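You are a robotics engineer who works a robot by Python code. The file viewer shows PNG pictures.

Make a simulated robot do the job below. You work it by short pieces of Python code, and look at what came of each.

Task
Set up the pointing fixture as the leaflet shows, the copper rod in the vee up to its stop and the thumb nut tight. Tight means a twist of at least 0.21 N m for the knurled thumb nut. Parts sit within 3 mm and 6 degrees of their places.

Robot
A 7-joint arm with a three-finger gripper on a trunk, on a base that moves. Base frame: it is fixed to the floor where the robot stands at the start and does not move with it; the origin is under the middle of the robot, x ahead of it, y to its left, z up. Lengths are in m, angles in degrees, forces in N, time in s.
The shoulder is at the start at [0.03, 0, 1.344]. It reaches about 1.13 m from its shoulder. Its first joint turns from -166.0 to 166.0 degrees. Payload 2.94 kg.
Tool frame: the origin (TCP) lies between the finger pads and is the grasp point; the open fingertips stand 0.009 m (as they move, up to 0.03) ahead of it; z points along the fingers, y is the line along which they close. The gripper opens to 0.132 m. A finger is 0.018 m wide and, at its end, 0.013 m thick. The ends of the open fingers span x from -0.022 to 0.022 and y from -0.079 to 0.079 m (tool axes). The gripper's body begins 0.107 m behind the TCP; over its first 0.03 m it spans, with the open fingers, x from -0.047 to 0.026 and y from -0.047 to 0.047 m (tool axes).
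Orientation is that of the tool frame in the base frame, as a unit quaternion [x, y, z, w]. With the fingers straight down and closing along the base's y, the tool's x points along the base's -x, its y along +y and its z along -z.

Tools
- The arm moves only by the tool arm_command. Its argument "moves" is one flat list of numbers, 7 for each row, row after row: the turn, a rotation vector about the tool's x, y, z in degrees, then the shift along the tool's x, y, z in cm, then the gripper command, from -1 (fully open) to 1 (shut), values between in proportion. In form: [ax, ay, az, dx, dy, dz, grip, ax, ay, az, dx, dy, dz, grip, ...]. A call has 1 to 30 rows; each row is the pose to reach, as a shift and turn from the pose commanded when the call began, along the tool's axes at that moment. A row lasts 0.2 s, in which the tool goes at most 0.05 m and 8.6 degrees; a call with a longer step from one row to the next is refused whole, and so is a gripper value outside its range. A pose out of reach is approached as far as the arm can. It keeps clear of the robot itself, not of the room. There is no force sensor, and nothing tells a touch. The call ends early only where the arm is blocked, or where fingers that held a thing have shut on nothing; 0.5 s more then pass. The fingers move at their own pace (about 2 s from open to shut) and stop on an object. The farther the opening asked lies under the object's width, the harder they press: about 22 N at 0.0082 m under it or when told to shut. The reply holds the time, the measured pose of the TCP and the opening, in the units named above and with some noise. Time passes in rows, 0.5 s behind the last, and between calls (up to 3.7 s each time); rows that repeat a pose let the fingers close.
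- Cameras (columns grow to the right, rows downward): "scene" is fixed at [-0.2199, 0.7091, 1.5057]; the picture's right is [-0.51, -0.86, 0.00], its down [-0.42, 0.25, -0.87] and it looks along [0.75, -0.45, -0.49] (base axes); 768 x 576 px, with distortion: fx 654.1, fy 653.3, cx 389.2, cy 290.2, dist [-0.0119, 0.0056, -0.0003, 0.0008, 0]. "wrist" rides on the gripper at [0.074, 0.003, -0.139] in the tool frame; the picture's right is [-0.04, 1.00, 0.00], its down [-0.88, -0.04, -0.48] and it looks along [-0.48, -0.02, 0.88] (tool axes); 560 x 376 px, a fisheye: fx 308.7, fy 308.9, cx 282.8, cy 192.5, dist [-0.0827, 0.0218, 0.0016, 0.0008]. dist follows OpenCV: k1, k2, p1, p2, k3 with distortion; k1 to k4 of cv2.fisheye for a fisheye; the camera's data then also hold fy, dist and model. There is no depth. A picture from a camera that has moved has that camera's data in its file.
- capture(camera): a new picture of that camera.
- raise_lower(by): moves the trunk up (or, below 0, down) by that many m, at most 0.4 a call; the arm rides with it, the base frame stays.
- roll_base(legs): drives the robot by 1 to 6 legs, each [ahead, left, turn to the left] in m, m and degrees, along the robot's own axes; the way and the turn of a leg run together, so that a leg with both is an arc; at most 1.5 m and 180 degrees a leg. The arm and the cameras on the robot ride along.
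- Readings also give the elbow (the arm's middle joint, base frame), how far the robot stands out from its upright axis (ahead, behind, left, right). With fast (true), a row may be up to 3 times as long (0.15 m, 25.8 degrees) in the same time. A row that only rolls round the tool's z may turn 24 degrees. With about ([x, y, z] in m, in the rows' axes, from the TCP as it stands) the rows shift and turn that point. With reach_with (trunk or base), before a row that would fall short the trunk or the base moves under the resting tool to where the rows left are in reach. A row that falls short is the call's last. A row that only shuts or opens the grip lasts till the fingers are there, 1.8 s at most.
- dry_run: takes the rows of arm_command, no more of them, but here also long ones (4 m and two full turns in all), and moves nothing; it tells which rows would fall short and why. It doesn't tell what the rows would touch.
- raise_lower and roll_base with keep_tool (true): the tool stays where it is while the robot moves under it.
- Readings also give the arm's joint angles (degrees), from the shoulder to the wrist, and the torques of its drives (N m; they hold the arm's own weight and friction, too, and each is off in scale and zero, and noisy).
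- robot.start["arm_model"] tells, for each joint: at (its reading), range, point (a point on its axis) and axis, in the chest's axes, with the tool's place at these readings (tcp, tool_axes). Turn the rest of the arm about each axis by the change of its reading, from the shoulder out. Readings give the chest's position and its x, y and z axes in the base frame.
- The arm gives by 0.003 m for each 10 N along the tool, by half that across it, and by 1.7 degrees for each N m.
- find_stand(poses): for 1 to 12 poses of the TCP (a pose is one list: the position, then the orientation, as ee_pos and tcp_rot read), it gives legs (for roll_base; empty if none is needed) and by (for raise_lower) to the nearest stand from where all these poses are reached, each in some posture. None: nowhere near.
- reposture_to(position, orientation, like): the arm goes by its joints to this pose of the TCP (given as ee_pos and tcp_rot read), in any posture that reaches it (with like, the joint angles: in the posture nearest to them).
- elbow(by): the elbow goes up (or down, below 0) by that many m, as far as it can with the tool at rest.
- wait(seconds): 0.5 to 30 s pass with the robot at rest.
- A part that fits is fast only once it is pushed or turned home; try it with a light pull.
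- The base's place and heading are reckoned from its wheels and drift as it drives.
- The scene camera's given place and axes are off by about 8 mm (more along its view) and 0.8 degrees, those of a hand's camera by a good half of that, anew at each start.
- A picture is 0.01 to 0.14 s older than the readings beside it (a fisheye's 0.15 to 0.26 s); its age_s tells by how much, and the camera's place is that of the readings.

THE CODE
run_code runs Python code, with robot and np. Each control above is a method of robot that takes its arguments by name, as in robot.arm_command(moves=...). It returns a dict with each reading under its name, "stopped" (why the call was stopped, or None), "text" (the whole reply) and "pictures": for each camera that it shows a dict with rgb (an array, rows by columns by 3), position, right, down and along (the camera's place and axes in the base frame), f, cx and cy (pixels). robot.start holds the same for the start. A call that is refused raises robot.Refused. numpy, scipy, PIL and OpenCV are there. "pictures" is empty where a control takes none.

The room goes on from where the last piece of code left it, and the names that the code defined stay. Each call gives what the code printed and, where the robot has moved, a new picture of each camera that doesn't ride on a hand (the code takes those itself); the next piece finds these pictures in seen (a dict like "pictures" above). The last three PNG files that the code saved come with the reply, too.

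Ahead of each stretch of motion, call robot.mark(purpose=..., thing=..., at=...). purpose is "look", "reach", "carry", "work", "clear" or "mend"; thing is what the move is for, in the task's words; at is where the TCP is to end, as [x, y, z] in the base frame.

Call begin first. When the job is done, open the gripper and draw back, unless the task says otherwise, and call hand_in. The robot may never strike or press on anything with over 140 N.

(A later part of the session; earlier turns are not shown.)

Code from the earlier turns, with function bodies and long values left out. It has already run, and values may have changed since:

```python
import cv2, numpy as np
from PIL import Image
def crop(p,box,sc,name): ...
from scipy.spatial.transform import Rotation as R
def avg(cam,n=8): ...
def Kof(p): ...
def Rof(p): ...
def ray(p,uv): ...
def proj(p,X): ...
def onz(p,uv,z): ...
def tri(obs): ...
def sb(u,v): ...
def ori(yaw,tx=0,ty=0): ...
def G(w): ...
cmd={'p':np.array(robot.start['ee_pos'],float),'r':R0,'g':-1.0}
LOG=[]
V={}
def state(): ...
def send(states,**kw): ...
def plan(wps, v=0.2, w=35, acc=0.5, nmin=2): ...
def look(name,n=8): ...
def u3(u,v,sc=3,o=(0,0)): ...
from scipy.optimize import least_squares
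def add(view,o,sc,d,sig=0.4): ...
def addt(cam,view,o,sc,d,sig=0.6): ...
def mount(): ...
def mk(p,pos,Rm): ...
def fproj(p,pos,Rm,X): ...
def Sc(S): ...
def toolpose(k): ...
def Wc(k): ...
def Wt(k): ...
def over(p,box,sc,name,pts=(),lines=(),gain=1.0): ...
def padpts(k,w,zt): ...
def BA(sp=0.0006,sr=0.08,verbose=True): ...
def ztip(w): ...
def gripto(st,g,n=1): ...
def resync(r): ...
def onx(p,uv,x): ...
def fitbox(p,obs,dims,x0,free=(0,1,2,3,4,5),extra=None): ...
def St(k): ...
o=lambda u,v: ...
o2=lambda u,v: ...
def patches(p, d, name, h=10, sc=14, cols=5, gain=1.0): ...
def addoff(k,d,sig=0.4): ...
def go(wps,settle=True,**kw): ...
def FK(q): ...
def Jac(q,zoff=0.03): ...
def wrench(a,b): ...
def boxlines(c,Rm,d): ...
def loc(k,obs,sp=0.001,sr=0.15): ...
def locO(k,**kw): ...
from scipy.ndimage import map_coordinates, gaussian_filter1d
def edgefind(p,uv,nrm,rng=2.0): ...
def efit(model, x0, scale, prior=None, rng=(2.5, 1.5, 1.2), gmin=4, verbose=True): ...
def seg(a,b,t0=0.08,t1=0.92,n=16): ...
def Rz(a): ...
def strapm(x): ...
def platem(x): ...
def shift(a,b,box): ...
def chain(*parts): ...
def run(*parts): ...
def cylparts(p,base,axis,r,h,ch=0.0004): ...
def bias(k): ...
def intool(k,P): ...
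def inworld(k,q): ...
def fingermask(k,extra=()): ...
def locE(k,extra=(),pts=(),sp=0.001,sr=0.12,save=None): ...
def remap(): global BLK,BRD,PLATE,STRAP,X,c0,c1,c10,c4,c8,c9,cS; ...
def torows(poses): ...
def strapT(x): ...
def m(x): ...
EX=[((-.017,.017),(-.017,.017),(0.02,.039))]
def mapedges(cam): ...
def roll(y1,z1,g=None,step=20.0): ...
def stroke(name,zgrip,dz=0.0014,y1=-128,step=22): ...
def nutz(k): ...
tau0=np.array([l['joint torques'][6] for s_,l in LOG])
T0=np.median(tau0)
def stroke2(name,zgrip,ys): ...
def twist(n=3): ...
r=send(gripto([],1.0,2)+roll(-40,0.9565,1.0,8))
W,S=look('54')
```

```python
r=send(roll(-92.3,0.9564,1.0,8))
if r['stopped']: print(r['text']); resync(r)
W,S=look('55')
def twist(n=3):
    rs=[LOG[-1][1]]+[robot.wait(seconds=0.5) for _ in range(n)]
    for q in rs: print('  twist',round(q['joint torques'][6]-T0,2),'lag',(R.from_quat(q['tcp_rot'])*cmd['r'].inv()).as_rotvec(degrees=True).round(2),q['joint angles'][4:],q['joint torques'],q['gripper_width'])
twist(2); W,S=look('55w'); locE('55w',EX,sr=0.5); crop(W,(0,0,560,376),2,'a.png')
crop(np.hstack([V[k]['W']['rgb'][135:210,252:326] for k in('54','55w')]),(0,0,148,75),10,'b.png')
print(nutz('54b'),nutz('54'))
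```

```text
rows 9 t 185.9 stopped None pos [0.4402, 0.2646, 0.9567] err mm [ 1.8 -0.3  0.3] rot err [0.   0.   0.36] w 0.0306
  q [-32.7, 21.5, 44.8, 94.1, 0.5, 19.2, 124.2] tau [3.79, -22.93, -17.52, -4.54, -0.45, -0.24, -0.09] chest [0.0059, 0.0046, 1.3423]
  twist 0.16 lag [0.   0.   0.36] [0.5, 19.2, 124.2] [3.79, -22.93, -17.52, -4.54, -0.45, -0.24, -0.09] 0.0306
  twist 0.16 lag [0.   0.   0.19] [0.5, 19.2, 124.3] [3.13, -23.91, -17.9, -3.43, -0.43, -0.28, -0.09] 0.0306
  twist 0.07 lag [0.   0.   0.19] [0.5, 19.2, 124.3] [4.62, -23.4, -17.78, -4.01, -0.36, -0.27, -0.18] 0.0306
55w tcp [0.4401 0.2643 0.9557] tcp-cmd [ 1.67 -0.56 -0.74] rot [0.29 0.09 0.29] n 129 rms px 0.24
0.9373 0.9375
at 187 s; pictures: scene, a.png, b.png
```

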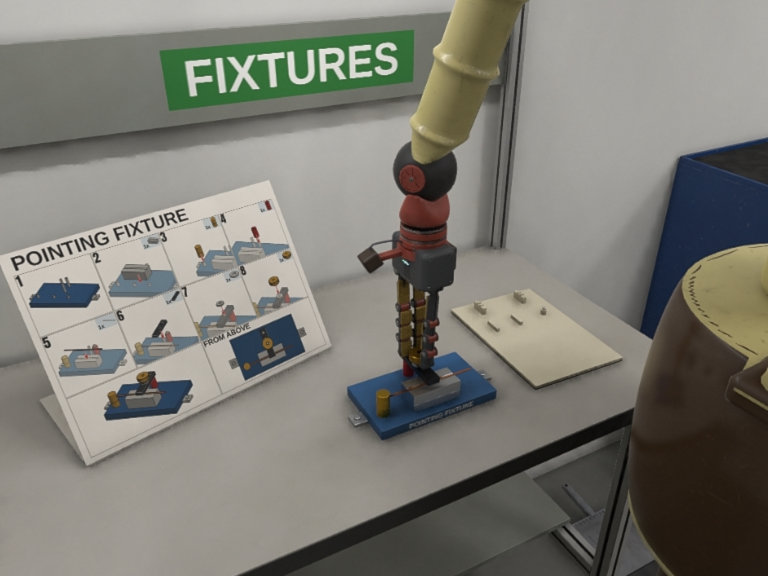

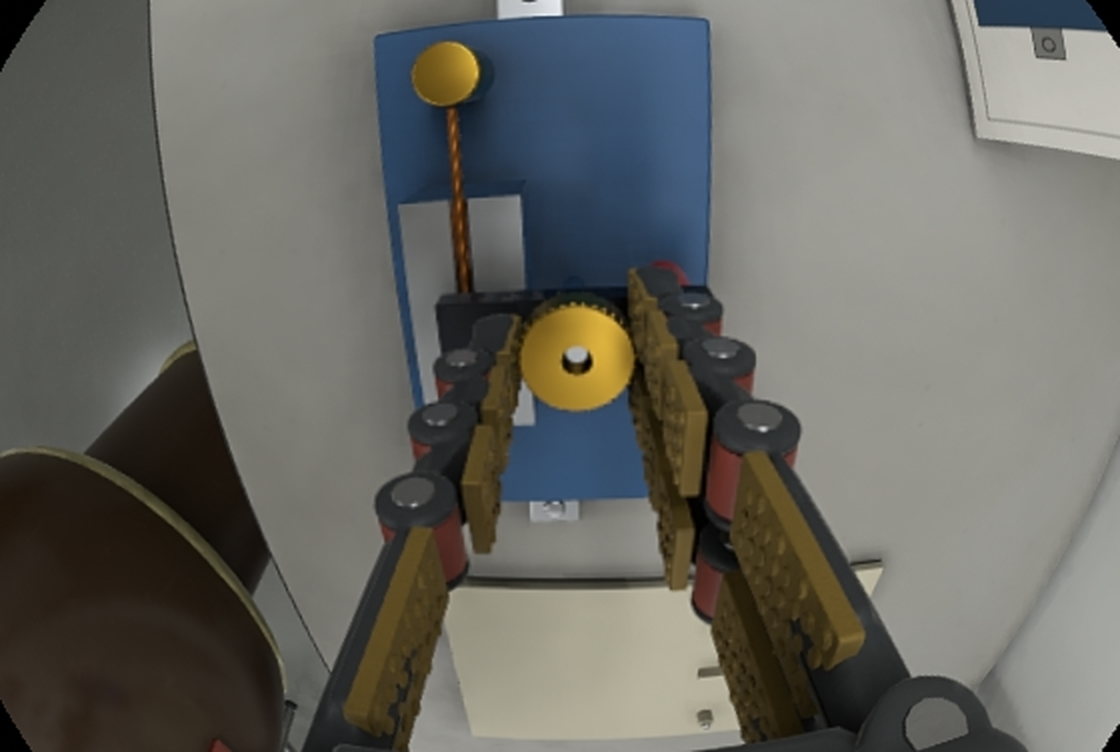

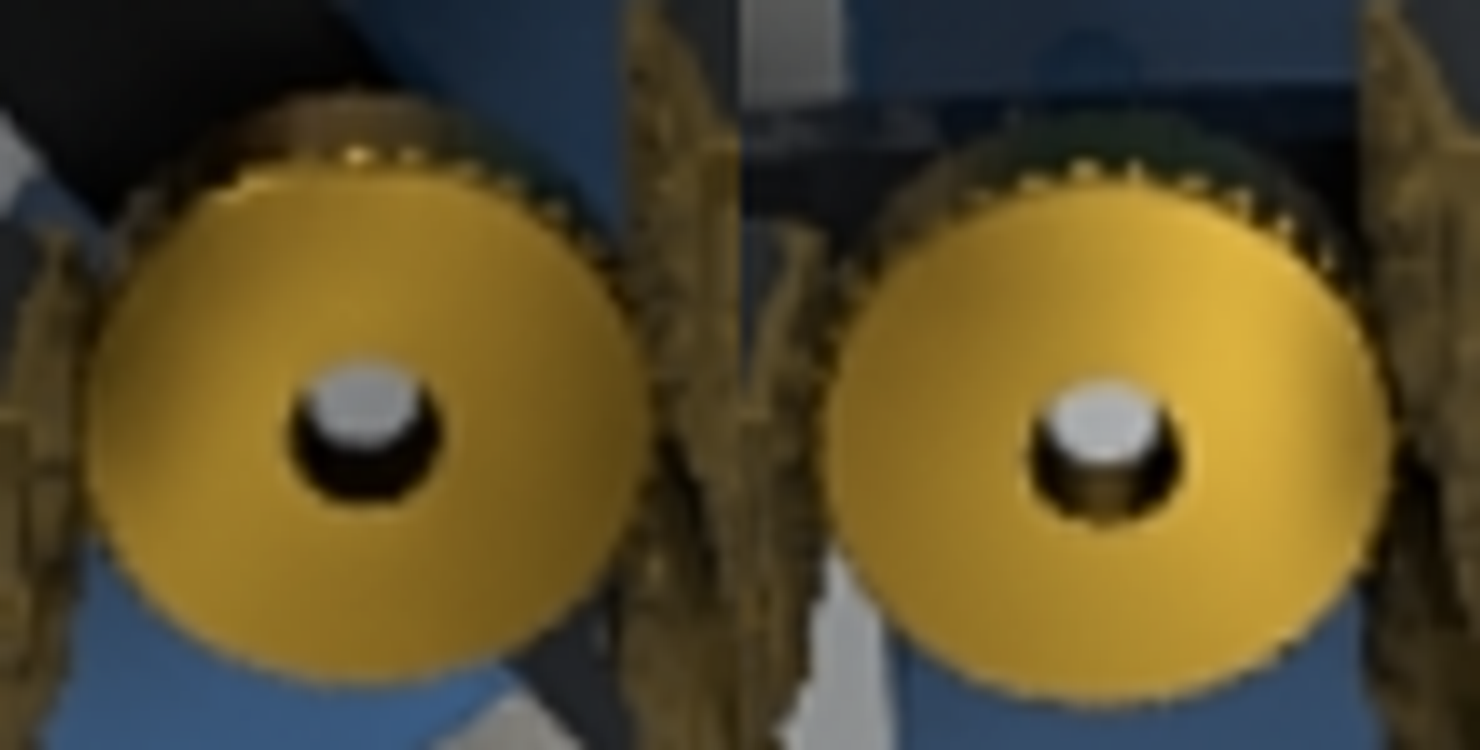

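```python
import inspect
print(cmd)
print(list(V.keys())[-8:])
W,S=look('55')
crop(W,(232,115,346,230),8,'a.png')
crop(S,(365,335,485,425),8,'b.png')
```

```text
{'p': array([0.4384, 0.2649, 0.9564]), 'r': Rotation.from_matrix(array([[ 0.0401,  0.9992,  0.    ],
                            [ 0.9992, -0.0401,  0.    ],
                            [ 0.    ,  0.    , -1.    ]])), 'g': 1.0, 'yaw': np.float64(-92.30000000000001), 'tx': np.float64(0.0), 'ty': np.float64(0.0)}
['52', '53b', '530', '531', '54b', '54', '55', '55w']
at 187 s; pictures: a.png, b.png
```

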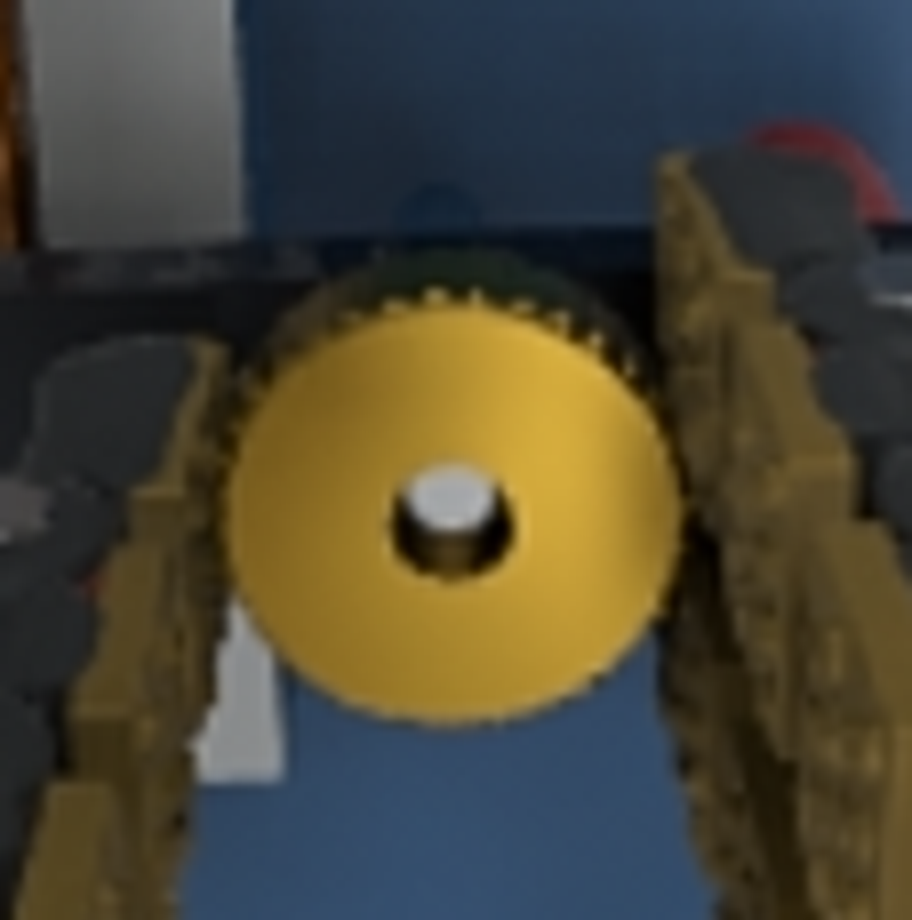

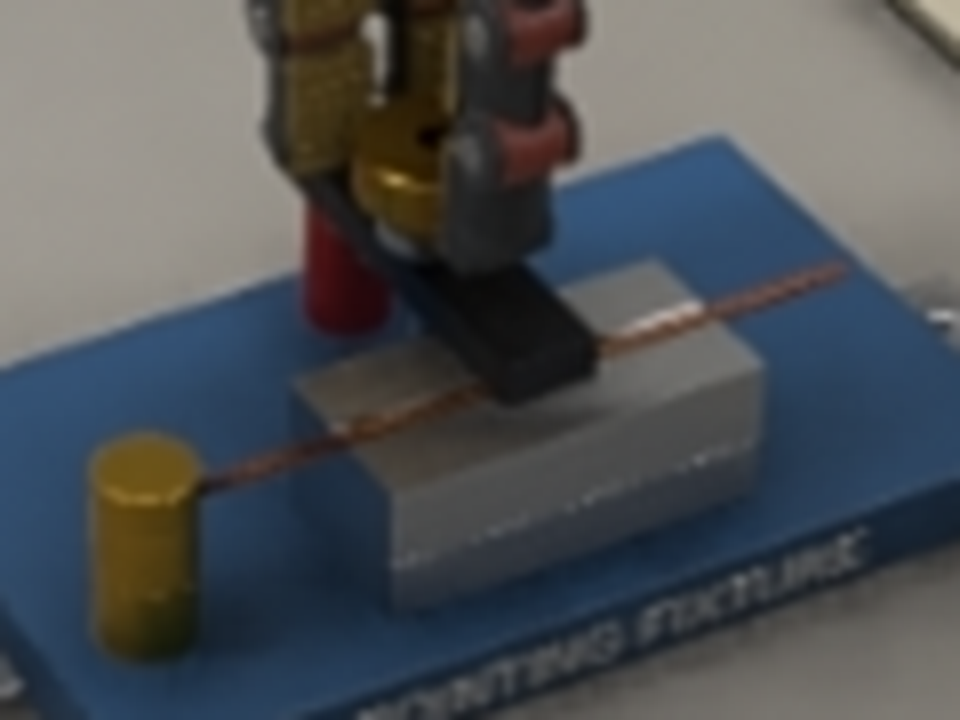

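```python
for s,r in LOG[-22:]:
    er=(R.from_quat(r['tcp_rot'])*ori(*s[3:6]).inv()).as_rotvec(degrees=True)
    print(round(r['time'],1),'yaw',round(s[3],1),'g',round(s[6],2),'z',round(s[2],4),'err',np.round((np.array(r['ee_pos'])-s[:3])*1e3,1),'rot',er.round(2),'w',r['gripper_width'],'q7',r['joint angles'][6],'tau',r['joint torques'])
ks=['52','53b','530','531','54b','54','55']
ims=[]
for k in ks:
    print(k,V[k]['state'].round(4))
    im=Image.fromarray(V[k]['W']['rgb']).crop((247,135,331,215)).resize((84*5,80*5),Image.LANCZOS); ims.append(np.array(im))
ims.append(np.zeros_like(ims[0]))
Image.fromarray(np.vstack([np.hstack(ims[:4]),np.hstack(ims[4:])])).save('a.png')
```

```text
111.8 yaw 177.8 g 1.0 z 0.9472 err [ 0.8 -0.3 -0.2] rot [-0.23 -0.11  0.14] w 0.0205 q7 -144.6 tau [3.19, -22.54, -18.43, -5.01, -0.22, -0.65, -0.25]
112.5 yaw 177.8 g 0.42 z 0.9472 err [2.1 0.2 0.1] rot [-0.23  0.    0.14] w 0.0377 q7 -144.5 tau [2.86, -24.68, -17.14, -3.76, -0.39, -0.62, -0.26]
115.5 yaw 165.0 g 0.21 z 0.922 err [ 0.4 -0.4  1.3] rot [-0.01 -0.11  0.3 ] w 0.0506 q7 -163.4 tau [3.33, -30.48, -20.59, -6.25, -0.43, -0.69, -0.26]
117.6 yaw 165.0 g 1.0 z 0.8962 err [ 0.4 -0.9 -0.2] rot [ 0.11 -0.01  0.18] w 0.031 q7 -163.9 tau [2.92, -31.52, -21.06, -6.9, -0.4, -0.79, -0.18]
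121.4 yaw 198.0 g 1.0 z 0.9735 err [-0.5 -0.3  1.6] rot [-0.   -0.   -0.05] w 0.031 q7 -165.0 tau [4.02, -22.77, -19.48, -6.15, -0.33, -0.47, -0.35]
122.6 yaw 198.0 g 1.0 z 0.967 err [ 1.2 -0.9  0.4] rot [-0.02  0.11 -0.05] w 0.031 q7 -165.0 tau [3.58, -22.66, -18.63, -5.61, -0.28, -0.53, -0.28]
123.7 yaw 198.0 g 1.0 z 0.963 err [ 0.8 -1.4  2.3] rot [-0.02  0.11 -0.17] w 0.031 q7 -165.0 tau [3.73, -21.29, -18.26, -6.15, -0.34, -1.23, -0.34]
127.9 yaw -128.0 g 1.0 z 0.9618 err [ 1.5 -1.5  1.6] rot [-0.15  0.05  0.1 ] w 0.031 q7 160.9 tau [2.32, -23.14, -18.98, -6.2, -0.18, -1.32, -0.31]
132.5 yaw 198.0 g 0.38 z 0.9628 err [ 1.2 -1.1  0.1] rot [-0.17  0.32 -0.05] w 0.041 q7 -165.4 tau [3.63, -23.21, -17.82, -4.63, -0.28, -0.71, -0.16]
137.1 yaw -128.0 g 1.0 z 0.9614 err [ 0.9 -1.3 -0.5] rot [-0.05  0.1   0.05] w 0.0308 q7 160.4 tau [3.65, -23.79, -19.86, -6.9, -0.45, -1.06, -0.3]
141.5 yaw 198.0 g 0.38 z 0.9614 err [1.8 0.8 0.1] rot [ 0.36 -0.06 -0.05] w 0.0413 q7 -166.0 tau [3.47, -23.33, -17.74, -4.91, -0.14, -0.8, -0.26]
146.1 yaw -128.0 g 1.0 z 0.96 err [ 1.3 -0.5  0.1] rot [0.1  0.05 0.1 ] w 0.0307 q7 160.1 tau [3.5, -23.73, -19.56, -6.32, -0.39, -0.99, -0.24]
150.8 yaw 198.0 g 0.38 z 0.9607 err [ 1.4 -0.3  0.7] rot [0.23 0.04 0.06] w 0.0413 q7 -166.1 tau [2.82, -23.26, -18.06, -5.26, -0.42, -0.61, -0.18]
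155.4 yaw -128.0 g 1.0 z 0.9595 err [ 1.7 -0.4  1.3] rot [ 0.05 -0.1  -0.3 ] w 0.0307 q7 160.9 tau [3.48, -21.41, -17.9, -5.22, -0.54, -0.53, -0.33]
159.8 yaw 198.0 g 0.38 z 0.9592 err [ 2.9 -1.  -0.1] rot [0.11 0.02 0.19] w 0.0416 q7 -166.0 tau [3.47, -23.76, -18.41, -4.86, -0.38, -0.58, -0.27]
164.5 yaw -128.0 g 1.0 z 0.958 err [ 1.3 -0.8  0.9] rot [ 0.1   0.05 -0.15] w 0.0311 q7 160.4 tau [4.07, -23.25, -19.31, -5.1, -0.4, -0.68, -0.19]
168.9 yaw 198.0 g 0.38 z 0.958 err [ 1.7 -1.4  1.9] rot [-0.15  0.21  0.06] w 0.0415 q7 -165.3 tau [3.73, -23.55, -18.46, -4.89, -0.26, -0.61, -0.24]
172.5 yaw 35.0 g 1.0 z 0.9574 err [ 1.2 -1.5  0.4] rot [ 0.11  0.03 -0.09] w 0.0307 q7 -2.8 tau [3.82, -23.56, -18.59, -6.35, -0.38, -0.78, -0.2]
175.1 yaw -128.0 g 1.0 z 0.9569 err [ 1.3 -2.   0.4] rot [0.   0.   0.21] w 0.0307 q7 160.2 tau [4.91, -23.2, -19.1, -5.32, -0.48, -0.59, -0.06]
179.4 yaw 10.0 g 0.38 z 0.9567 err [ 1.8 -0.1  0.6] rot [-0.11 -0.01  0.33] w 0.0413 q7 22.1 tau [2.91, -22.21, -17.94, -4.93, -0.41, -0.6, -0.18]
182.7 yaw -40.0 g 1.0 z 0.9565 err [ 1.9 -0.5  1. ] rot [-0.33 -0.24  0.38] w 0.0306 q7 73.5 tau [3.49, -22.29, -16.66, -3.24, 0.33, -0.37, -0.35]
185.9 yaw -92.3 g 1.0 z 0.9564 err [ 1.8 -0.3  0.3] rot [0.   0.   0.36] w 0.0306 q7 124.2 tau [3.79, -22.93, -17.52, -4.54, -0.45, -0.24, -0.09]
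52 [   0.4385    0.2651    0.958  -128.        0.        0.        1.    ]
53b [  0.4387   0.2652   0.958  198.       0.       0.       0.3788]
530 [ 0.439   0.2646  0.9574 35.      0.      0.      1.    ]
531 [   0.4385    0.2651    0.9569 -128.        0.        0.        1.    ]
54b [ 0.4388  0.2645  0.9567 10.      0.      0.      0.3788]
54 [  0.4385   0.2646   0.9565 -40.       0.       0.       1.    ]
55 [  0.4384   0.2649   0.9564 -92.3      0.       0.       1.    ]
at 187 s; pictures: a.png
```

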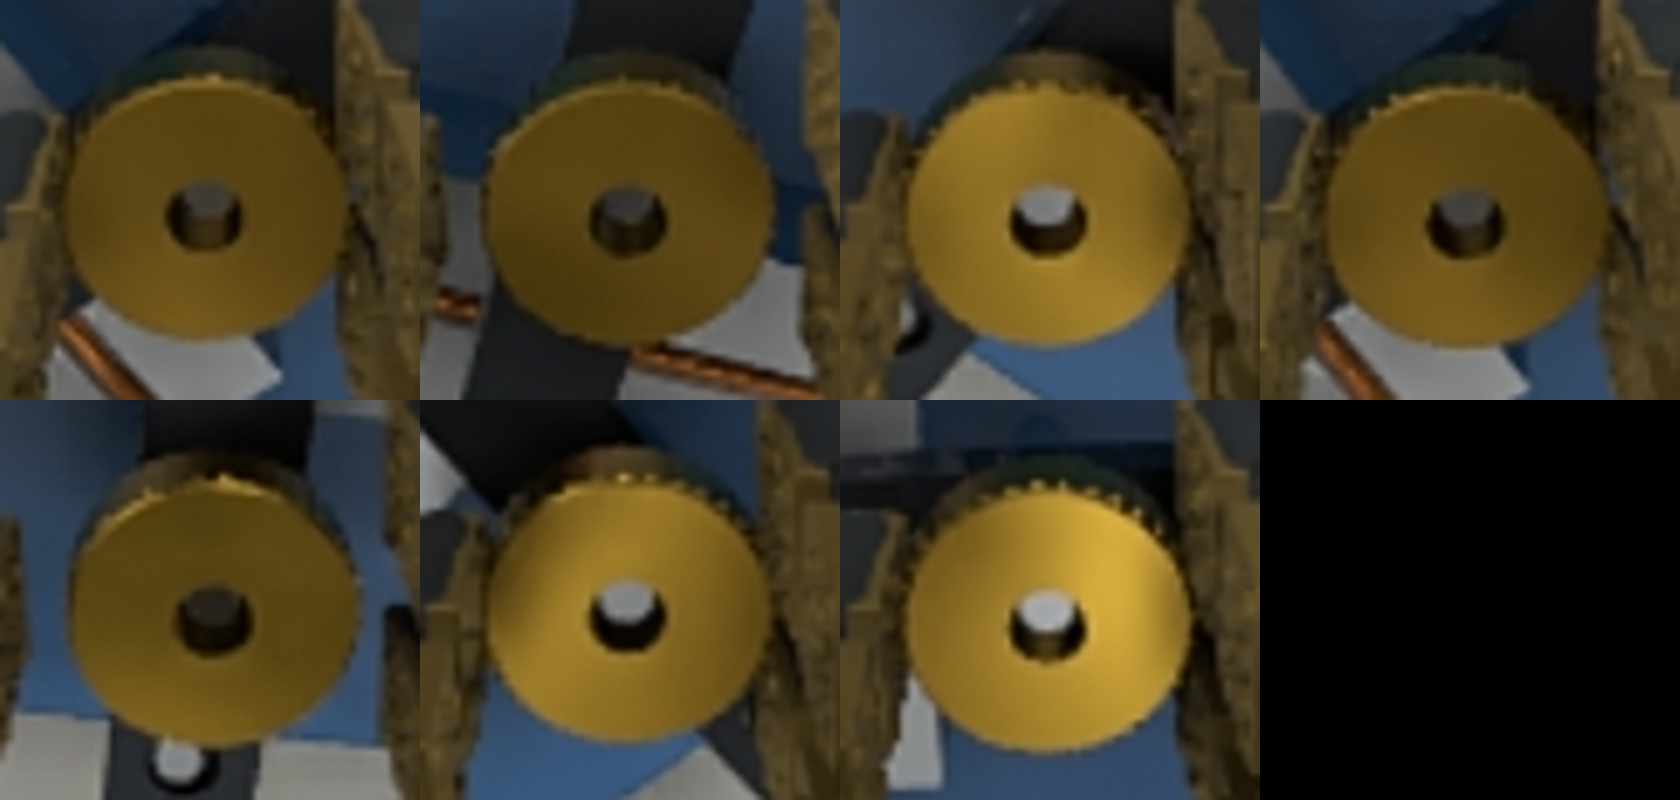

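```python
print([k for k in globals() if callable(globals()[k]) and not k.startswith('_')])
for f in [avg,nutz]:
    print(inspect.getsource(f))
r=robot.capture(camera='wrist'); print({k:v for k,v in r.items() if k!='pictures'}); print({k:v for k,v in r['pictures']['wrist'].items() if k!='rgb'})
print(V['55']['W'].keys())
```

```text
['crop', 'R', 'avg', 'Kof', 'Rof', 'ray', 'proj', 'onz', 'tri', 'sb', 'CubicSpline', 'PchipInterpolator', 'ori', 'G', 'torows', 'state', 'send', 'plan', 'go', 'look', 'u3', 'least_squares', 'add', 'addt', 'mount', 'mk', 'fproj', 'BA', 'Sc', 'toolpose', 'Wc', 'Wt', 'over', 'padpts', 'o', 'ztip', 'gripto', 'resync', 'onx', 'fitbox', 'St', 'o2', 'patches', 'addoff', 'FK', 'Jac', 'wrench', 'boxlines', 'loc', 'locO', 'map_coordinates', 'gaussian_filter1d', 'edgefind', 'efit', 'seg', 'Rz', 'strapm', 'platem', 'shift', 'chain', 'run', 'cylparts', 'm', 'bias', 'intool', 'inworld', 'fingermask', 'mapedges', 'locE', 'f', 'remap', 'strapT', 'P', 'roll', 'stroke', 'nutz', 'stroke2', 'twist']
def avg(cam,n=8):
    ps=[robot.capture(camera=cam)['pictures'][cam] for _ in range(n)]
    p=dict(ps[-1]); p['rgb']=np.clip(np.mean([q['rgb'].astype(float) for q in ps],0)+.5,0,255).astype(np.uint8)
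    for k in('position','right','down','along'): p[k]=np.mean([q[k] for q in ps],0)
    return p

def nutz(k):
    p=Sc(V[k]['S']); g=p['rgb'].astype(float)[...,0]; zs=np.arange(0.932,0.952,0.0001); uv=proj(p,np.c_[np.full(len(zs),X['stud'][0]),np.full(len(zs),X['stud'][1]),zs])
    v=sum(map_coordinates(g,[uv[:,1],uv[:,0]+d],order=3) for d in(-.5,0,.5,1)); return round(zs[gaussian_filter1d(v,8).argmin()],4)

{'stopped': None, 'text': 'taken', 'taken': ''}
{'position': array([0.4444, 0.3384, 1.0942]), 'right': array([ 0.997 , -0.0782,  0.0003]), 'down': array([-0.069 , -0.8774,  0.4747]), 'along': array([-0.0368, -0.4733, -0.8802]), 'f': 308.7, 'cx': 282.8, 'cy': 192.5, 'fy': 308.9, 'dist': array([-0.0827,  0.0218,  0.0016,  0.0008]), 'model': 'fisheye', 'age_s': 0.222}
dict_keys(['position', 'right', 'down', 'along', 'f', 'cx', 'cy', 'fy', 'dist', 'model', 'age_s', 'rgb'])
at 187 s; pictures: none, as the robot has not moved
```

```python
def nutfit(k,zfix=None):
    p=Wt(k); c=np.array([0,0.0004,0.020]); a=np.radians(np.r_[105:256:3]); ah=np.radians(np.r_[0:360:15])
    def pts(c): return np.c_[c[0]+0.0157*np.cos(a),c[1]+0.0157*np.sin(a),np.full(len(a),c[2])], np.c_[c[0]+0.0043*np.cos(ah),c[1]+0.0043*np.sin(ah),np.full(len(ah),c[2])]
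    for rg in (4,2.5,1.5):
        L=[proj(p,x) for x in pts(c)]; uv=np.vstack(L); t=np.vstack([np.gradient(x,axis=0) for x in L]); t/=np.linalg.norm(t,axis=1,keepdims=True); n=np.c_[-t[:,1],t[:,0]]
        d,g=edgefind(V[k]['W'],uv,n,rg); mm=uv+d[:,None]*n; ok=g>5
        s=least_squares(lambda c:np.r_[((proj(p,np.vstack(pts(c)))-mm)*n).sum(1)[ok]/0.3,(c[2]-0.0205)/(0.002 if zfix is None else 1e-5)],c,x_scale=1e-3,loss='soft_l1'); c=s.x
    return c
def unwrap(k,c=None):
    c=nutfit(k) if c is None else c; p=Wt(k); a=np.radians(np.arange(-80,80,0.125)); zs=np.arange(-0.003,0.009,0.0001)
    A,Z=np.meshgrid(a,zs); uv=proj(p,np.c_[c[0]+0.016*np.cos(A.ravel()),c[1]+0.016*np.sin(A.ravel()),c[2]+Z.ravel()])
    im=np.stack([map_coordinates(p['rgb'][...,i].astype(float),[uv[:,1],uv[:,0]],order=3).reshape(A.shape) for i in range(3)],-1)
    return im
rows=[]
for k in ['52','530','531','54b','54','55w','55']:
    c=nutfit(k); print(k,(c*1e3).round(2)); im=np.clip(unwrap(k,c)*1.4,0,255).astype(np.uint8); im[-12:,::80]=255; rows.append(im)
Image.fromarray(np.vstack(rows)).save('a.png')
```

```text
52 [ 0.03 -0.19 20.05]
530 [-0.95  0.03 20.66]
531 [-0.53 -0.27 19.27]
54b [ 0.4   0.66 18.08]
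54 [ 0.16  0.08 19.58]
55w [-0.07 -0.09 17.75]
55 [-0.08 -0.09 17.76]
at 187 s; pictures: a.png
```

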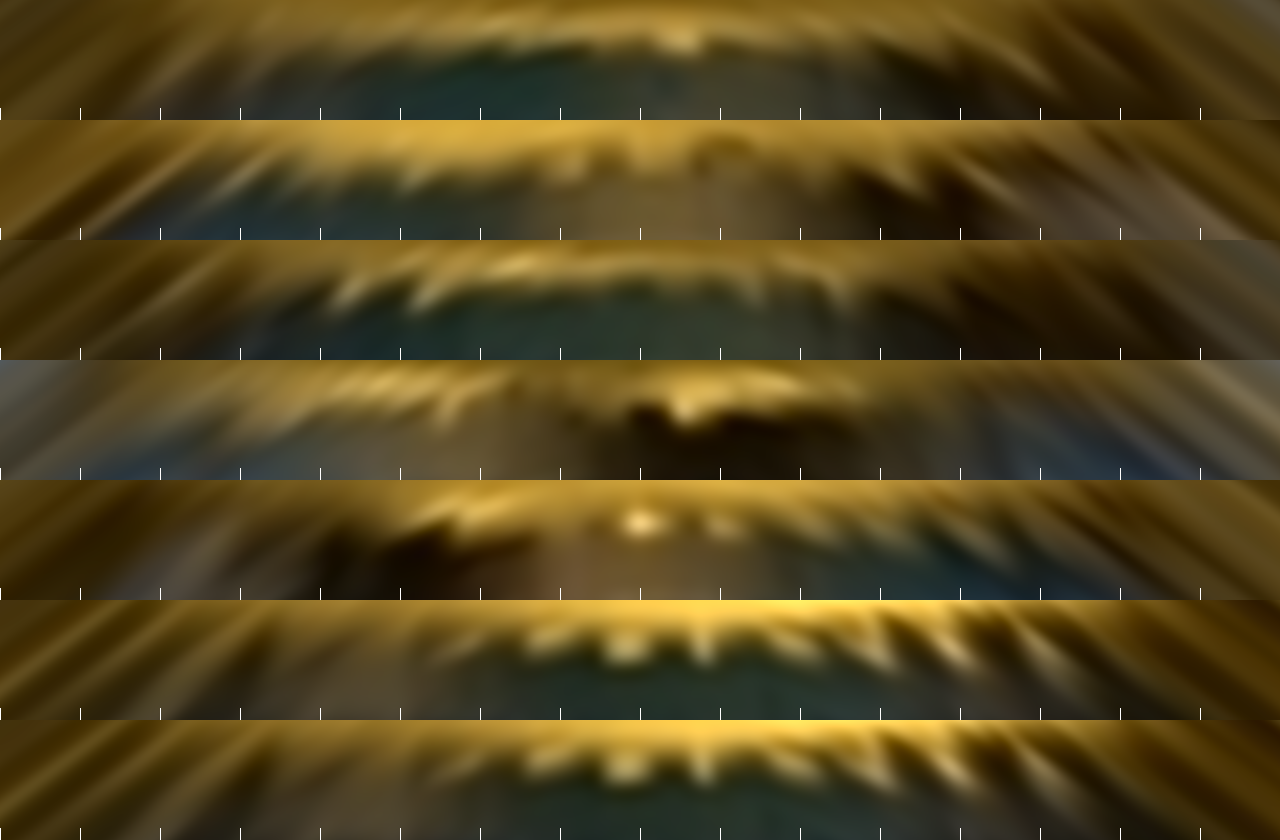

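```python
print(list(V.keys())[-22:])
for k in list(V.keys())[-20:]:
    try:
        print(round(V[k]['state'][3],1),round(V[k]['state'][6],2),end=' '); locE(k,EX,sr=0.3)
    except Exception as e: print(k,'fail',e)
```

```text
['42', '43', '44', '45', '46', '47', '48', '49b', '49', '50b', '50', '51b', '51', '52b', '52', '53b', '530', '531', '54b', '54', '55', '55w']
165.0 1.0 44 tcp [0.6551 0.022  0.8943] tcp-cmd [ 0.15 -0.72 -1.89] rot [0.23 0.13 0.2 ] n 64 rms px 0.25
198.0 1.0 45 tcp [0.4397 0.264  0.9733] tcp-cmd [ 1.15 -1.48 -0.16] rot [ 0.18  0.1  -0.19] n 106 rms px 0.27
198.0 1.0 46 tcp [0.4399 0.2643 0.9669] tcp-cmd [ 1.22 -1.26 -0.08] rot [ 0.14  0.02 -0.2 ] n 106 rms px 0.27
198.0 1.0 47 tcp [0.4398 0.2638 0.9643] tcp-cmd [ 1.08 -1.78  1.28] rot [ 0.14  0.2  -0.23] n 101 rms px 0.23
-128.0 1.0 48 tcp [0.4398 0.2637 0.9629] tcp-cmd [ 1.28 -1.76  1.14] rot [0.08 0.25 3.96] n 143 rms px 0.65
198.0 0.38 49b tcp [0.4403 0.2639 0.962 ] tcp-cmd [ 1.6  -1.33 -0.8 ] rot [ 0.02 -0.47 -2.08] n 80 rms px 0.71
-128.0 1.0 49 tcp [0.4398 0.2639 0.9606] tcp-cmd [ 1.27 -1.21 -0.84] rot [0.21 0.17 3.64] n 139 rms px 0.63
198.0 0.38 50b tcp [0.4398 0.2642 0.9608] tcp-cmd [ 1.09 -0.96 -0.61] rot [ 0.02 -1.12 -2.67] n 73 rms px 0.82
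-128.0 1.0 50 tcp [0.44   0.264  0.9591] tcp-cmd [ 1.55 -1.09 -0.9 ] rot [0.3  0.23 3.25] n 138 rms px 0.54
198.0 0.38 51b tcp [0.44   0.2632 0.9597] tcp-cmd [ 1.29 -1.95 -1.04] rot [ 0.09  0.25 -0.04] n 105 rms px 0.26
-128.0 1.0 51 tcp [0.44   0.2635 0.9592] tcp-cmd [ 1.51 -1.62 -0.31] rot [0.37 0.11 4.04] n 116 rms px 0.87
198.0 0.38 52b tcp [0.4404 0.2635 0.9592] tcp-cmd [ 1.76 -1.68  0.03] rot [ 0.07 -0.63 -1.98] n 75 rms px 0.7
-128.0 1.0 52 tcp [0.4401 0.2634 0.9575] tcp-cmd [ 1.56 -1.66 -0.48] rot [0.24 0.22 0.83] n 139 rms px 0.23
198.0 0.38 53b tcp [0.4402 0.2639 0.9572] tcp-cmd [ 1.56 -1.34 -0.8 ] rot [ 0.13  0.11 -1.64] n 104 rms px 0.43
35.0 1.0 530 tcp [0.4402 0.264  0.9564] tcp-cmd [ 1.26 -0.58 -1.03] rot [0.03 0.19 3.32] n 131 rms px 0.6
-128.0 1.0 531 tcp [0.4404 0.264  0.9562] tcp-cmd [ 1.89 -1.1  -0.65] rot [0.14 0.01 3.23] n 138 rms px 0.56
10.0 0.38 54b tcp [0.4408 0.2637 0.9553] tcp-cmd [ 1.97 -0.82 -1.44] rot [-0.09  0.42 -3.18] n 130 rms px 0.67
-40.0 1.0 54 tcp [0.4406 0.2634 0.9561] tcp-cmd [ 2.1  -1.16 -0.41] rot [0.31 0.36 0.6 ] n 163 rms px 0.25
-92.3 1.0 55 tcp [0.4401 0.2643 0.9557] tcp-cmd [ 1.65 -0.56 -0.75] rot [0.29 0.08 0.29] n 130 rms px 0.25
-92.3 1.0 55w tcp [0.4401 0.2643 0.9557] tcp-cmd [ 1.65 -0.56 -0.74] rot [0.29 0.08 0.29] n 130 rms px 0.25
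at 187 s; pictures: none, as the robot has not moved
```

```python
robot.mark(purpose='work',thing='thumb nut',at=[0.4398,0.2641,0.9560])
s=state(); st=[]
for d in np.cumsum([1.5,3,3,2.5,1.7,1.1,0.8,0.6,0.4,0.4]):
    q=s.copy(); q[3]=s[3]-d; st.append(q)
r=send(st)
def snap(k,n=1):
    V[k]={'W':avg('wrist',n),'state':state(),'r':LOG[-1][1]}; print('age',V[k]['W']['age_s'],end=' '); locE(k,EX,sr=0.3)
for i in range(3): snap('56%d'%i)
twist(2)
look('56'); locE('56',EX,sr=0.3)
rows=[]
for k in ['54','55','560','56']:
    c=nutfit(k); print(k,(c*1e3).round(2)); im=np.clip(unwrap(k,c)*1.4,0,255).astype(np.uint8); im[-12:,::80]=255; rows.append(im)
Image.fromarray(np.vstack(rows)).save('a.png')
crop(V['56']['W'],(180,80,400,260),5,'b.png')
```

```text
rows 10 t 188.9 stopped None pos [0.4399, 0.2642, 0.9569] err mm [ 1.5 -0.7  0.5] rot err [0.12 0.23 0.72] w 0.0306
  q [-32.7, 21.6, 44.7, 94.1, 0.5, 19.4, 138.7] tau [4.79, -24.02, -18.51, -4.23, -0.41, -0.61, 0.0] chest [0.0054, 0.0057, 1.3438]
age 0.224 560 tcp [0.4398 0.2638 0.9559] tcp-cmd [ 1.41 -1.11 -0.52] rot [0.29 0.19 1.38] n 138 rms px 0.21
age 0.224 561 tcp [0.4399 0.2638 0.9559] tcp-cmd [ 1.45 -1.11 -0.48] rot [0.29 0.22 1.13] n 140 rms px 0.2
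age 0.224 562 tcp [0.4399 0.2638 0.9559] tcp-cmd [ 1.45 -1.08 -0.48] rot [0.26 0.23 1.13] n 140 rms px 0.21
  twist 0.25 lag [0.12 0.23 0.72] [0.5, 19.4, 138.7] [4.79, -24.02, -18.51, -4.23, -0.41, -0.61, 0.0] 0.0306
  twist 0.18 lag [0.12 0.23 0.31] [0.4, 19.5, 139.2] [3.93, -23.74, -19.74, -6.18, -0.41, -1.0, -0.07] 0.0306
  twist 0.16 lag [0.05 0.32 0.31] [0.4, 19.5, 139.3] [4.01, -23.75, -19.47, -6.86, -0.42, -1.22, -0.09] 0.0306
56 tcp [0.4398 0.2638 0.956 ] tcp-cmd [ 1.39 -1.08 -0.4 ] rot [0.24 0.23 0.44] n 139 rms px 0.19
54 [ 0.16  0.08 19.58]
55 [-0.08 -0.09 17.76]
560 [-0.2   0.08 19.01]
56 [-0.5   0.09 19.66]
at 190 s; pictures: scene, a.png, b.png
```

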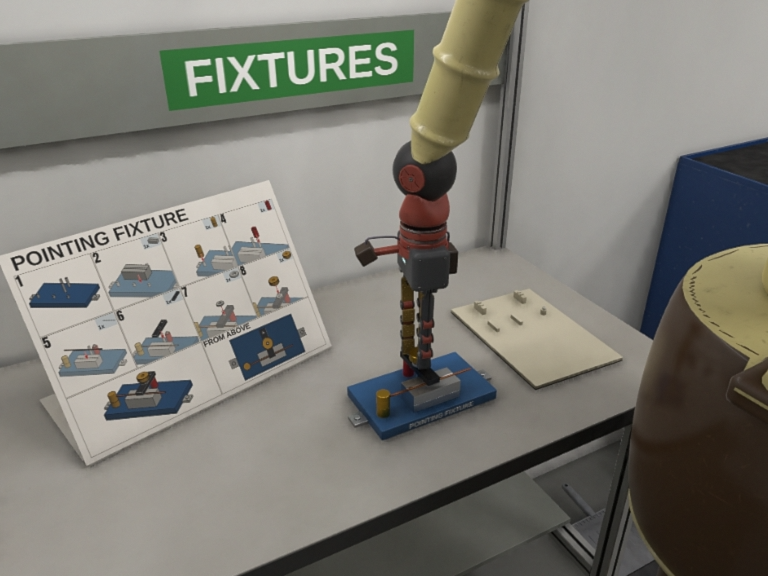

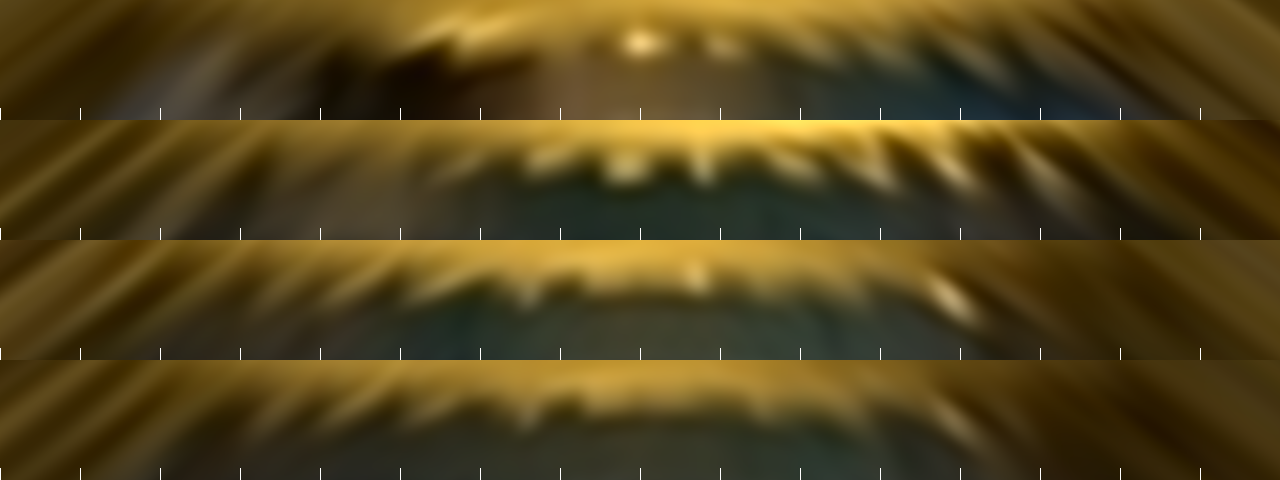

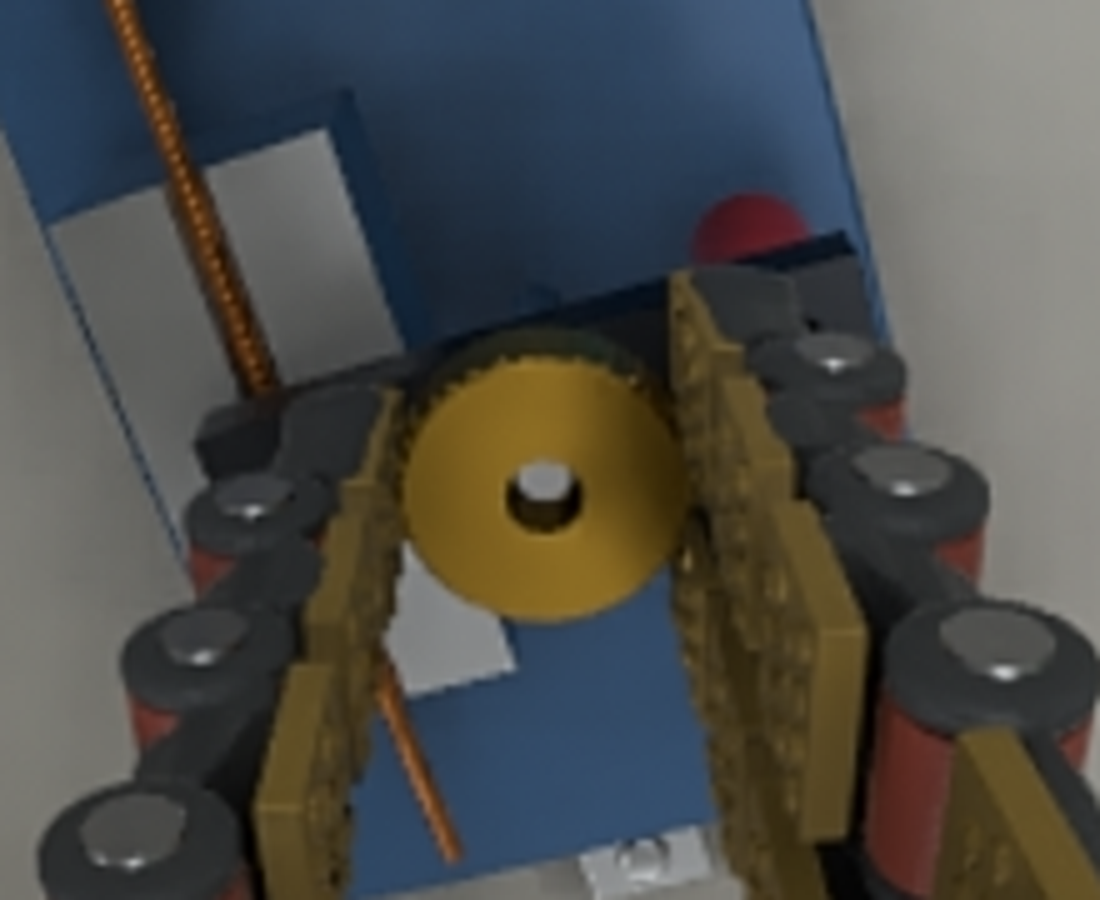

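```python
def polar(k,c,dz=0.0):
    p=Wt(k); a=np.radians(np.arange(90,270,0.25)); rs=np.arange(0.0135,0.0185,0.00005)
    A,Rr=np.meshgrid(a,rs); uv=proj(p,np.c_[c[0]+Rr.ravel()*np.cos(A.ravel()),c[1]+Rr.ravel()*np.sin(A.ravel()),np.full(A.size,c[2]+dz)])
    return a,rs,np.stack([map_coordinates(p['rgb'][...,i].astype(float),[uv[:,1],uv[:,0]],order=3).reshape(A.shape) for i in range(3)],-1)
rows=[]
for k in ['45','47','48','49','50','51','52','53b','530','531','54b','54','55','560','562','56']:
    c=nutfit(k); a,rs,im=polar(k,c); out=[]
    for ch in (im[...,0],im.sum(-1)):
        v=ch[(rs>0.0150)&(rs<0.0172)].mean(0); v=(v-gaussian_filter1d(v,24)); v=np.clip(v,-2.5*np.median(abs(v))*1.5,2.5*np.median(abs(v))*1.5)
        for lo,hi in((115,180),(180,245)):
            mm=(a>np.radians(lo))&(a<np.radians(hi)); z=(v[mm]*np.exp(36j*a[mm])).mean(); out.append('%.1f(%.2f)'%(np.degrees(np.angle(z))/36%10,abs(z)/v[mm].std()))
    print(k,round(V[k]['state'][3],1),(c*1e3).round(2),out)
    if k in('52','530','531','54b','54','55','562','56'):
        x=np.clip(im*1.5,0,255).astype(np.uint8); x[-10:,::40]=255; rows.append(np.repeat(x,2,axis=1))
Image.fromarray(np.vstack(rows)).save('a.png')
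```

```text
45 198.0 [ 0.64  0.26 20.16] ['6.1(0.20)', '6.7(0.06)', '6.0(0.18)', '6.7(0.07)']
47 198.0 [ 0.49  0.26 20.21] ['4.9(0.06)', '3.9(0.25)', '4.8(0.12)', '3.8(0.23)']
48 -128.0 [-0.33  0.21 21.83] ['6.9(0.12)', '9.0(0.28)', '5.9(0.15)', '8.8(0.29)']
49 -128.0 [-0.05  0.23 19.49] ['6.6(0.22)', '6.1(0.15)', '6.7(0.18)', '5.7(0.09)']
50 -128.0 [-0.85  0.13 20.  ] ['8.7(0.03)', '7.6(0.18)', '5.9(0.05)', '7.8(0.22)']
51 -128.0 [-0.4  -0.04 20.97] ['7.7(0.05)', '4.7(0.23)', '3.2(0.02)', '4.7(0.26)']
52 -128.0 [ 0.03 -0.19 20.05] ['5.1(0.07)', '0.1(0.11)', '5.3(0.05)', '0.3(0.13)']
53b 198.0 [ 0.35  0.07 18.33] ['5.1(0.10)', '8.9(0.27)', '5.0(0.09)', '8.6(0.26)']
530 35.0 [-0.95  0.03 20.66] ['2.1(0.12)', '2.4(0.21)', '3.7(0.10)', '2.7(0.10)']
531 -128.0 [-0.53 -0.27 19.27] ['9.9(0.06)', '7.6(0.02)', '0.1(0.08)', '7.9(0.03)']
54b 10.0 [ 0.4   0.66 18.08] ['3.1(0.07)', '9.3(0.18)', '0.6(0.02)', '9.4(0.17)']
54 -40.0 [ 0.16  0.08 19.58] ['8.4(0.28)', '0.9(0.41)', '8.4(0.13)', '1.2(0.35)']
55 -92.3 [-0.08 -0.09 17.76] ['7.0(0.44)', '0.9(0.07)', '6.9(0.39)', '1.1(0.08)']
560 -107.3 [-0.2   0.08 19.01] ['3.2(0.32)', '2.8(0.23)', '3.2(0.22)', '2.7(0.24)']
562 -107.3 [-0.37  0.1  19.33] ['2.3(0.41)', '2.2(0.21)', '2.2(0.29)', '2.3(0.22)']
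56 -107.3 [-0.5   0.09 19.66] ['2.1(0.23)', '1.4(0.22)', '2.2(0.11)', '1.4(0.22)']
at 190 s; pictures: a.png
```

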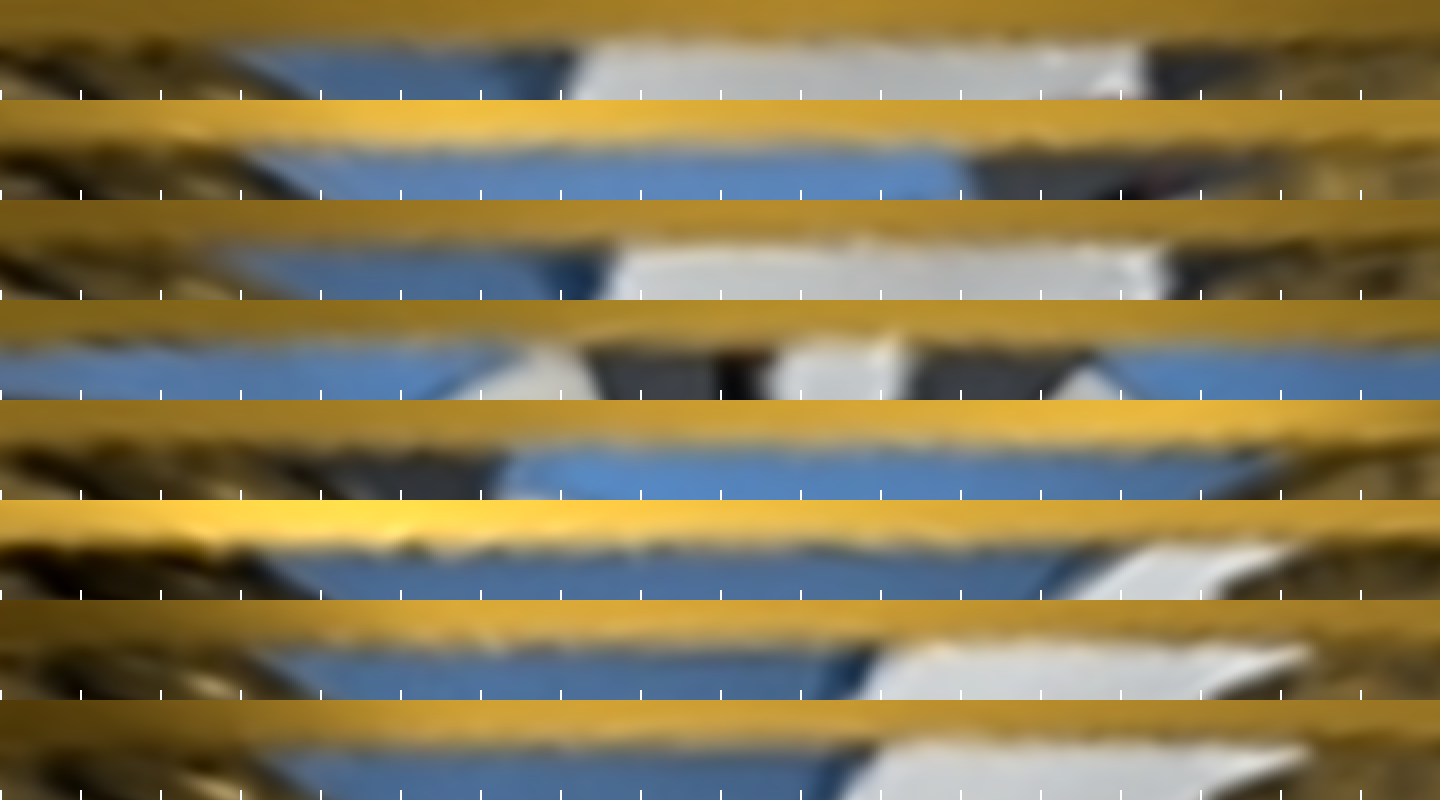

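```python
s=state(); st=[]
for d in np.cumsum([1.5,2.5,2.5,2,1.7,1.4,1.2,1.1,1.1]):
    q=s.copy(); q[3]=s[3]-d; st.append(q)
r=send(st)
for i in range(2): snap('57%d'%i)
twist(0)
for k in ['570','571']:
    c=nutfit(k); a,rs,im=polar(k,c); out=[]
    for ch in (im[...,0],):
        v=ch[(rs>0.0150)&(rs<0.0172)].mean(0); v=(v-gaussian_filter1d(v,24)); v=np.clip(v,-2.5*np.median(abs(v))*1.5,2.5*np.median(abs(v))*1.5)
        for lo,hi in((115,180),(180,245)):
            mm=(a>np.radians(lo))&(a<np.radians(hi)); z=(v[mm]*np.exp(36j*a[mm])).mean(); out.append('%.1f(%.2f)'%(np.degrees(np.angle(z))/36%10,abs(z)/v[mm].std()))
    print(k,round(V[k]['state'][3],1),(c*1e3).round(2),out)
crop(V['571']['W'],(180,80,400,260),5,'b.png')
```

```text
rows 9 t 192.1 stopped None pos [0.4405, 0.2648, 0.9571] err mm [ 2.1 -0.1  0.7] rot err [0.2  0.11 0.45] w 0.0306
  q [-32.6, 21.5, 44.7, 94.2, 1.0, 19.1, 153.4] tau [6.29, -23.34, -17.32, -4.11, -0.4, -0.16, -0.06] chest [0.0054, 0.0055, 1.3434]
age 0.199 570 tcp [0.4404 0.2644 0.9561] tcp-cmd [ 2.01 -0.47 -0.27] rot [0.48 0.14 1.05] n 141 rms px 0.2
age 0.199 571 tcp [0.4404 0.2644 0.9561] tcp-cmd [ 2.03 -0.45 -0.3 ] rot [0.46 0.16 1.06] n 141 rms px 0.2
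  twist 0.19 lag [0.2  0.11 0.45] [1.0, 19.1, 153.4] [6.29, -23.34, -17.32, -4.11, -0.4, -0.16, -0.06] 0.0306
570 -122.3 [-0.92  0.05 18.89] ['6.9(0.07)', '7.2(0.22)']
571 -122.3 [-0.93  0.05 18.9 ] ['6.3(0.08)', '7.3(0.19)']
at 192 s; pictures: scene, b.png
```

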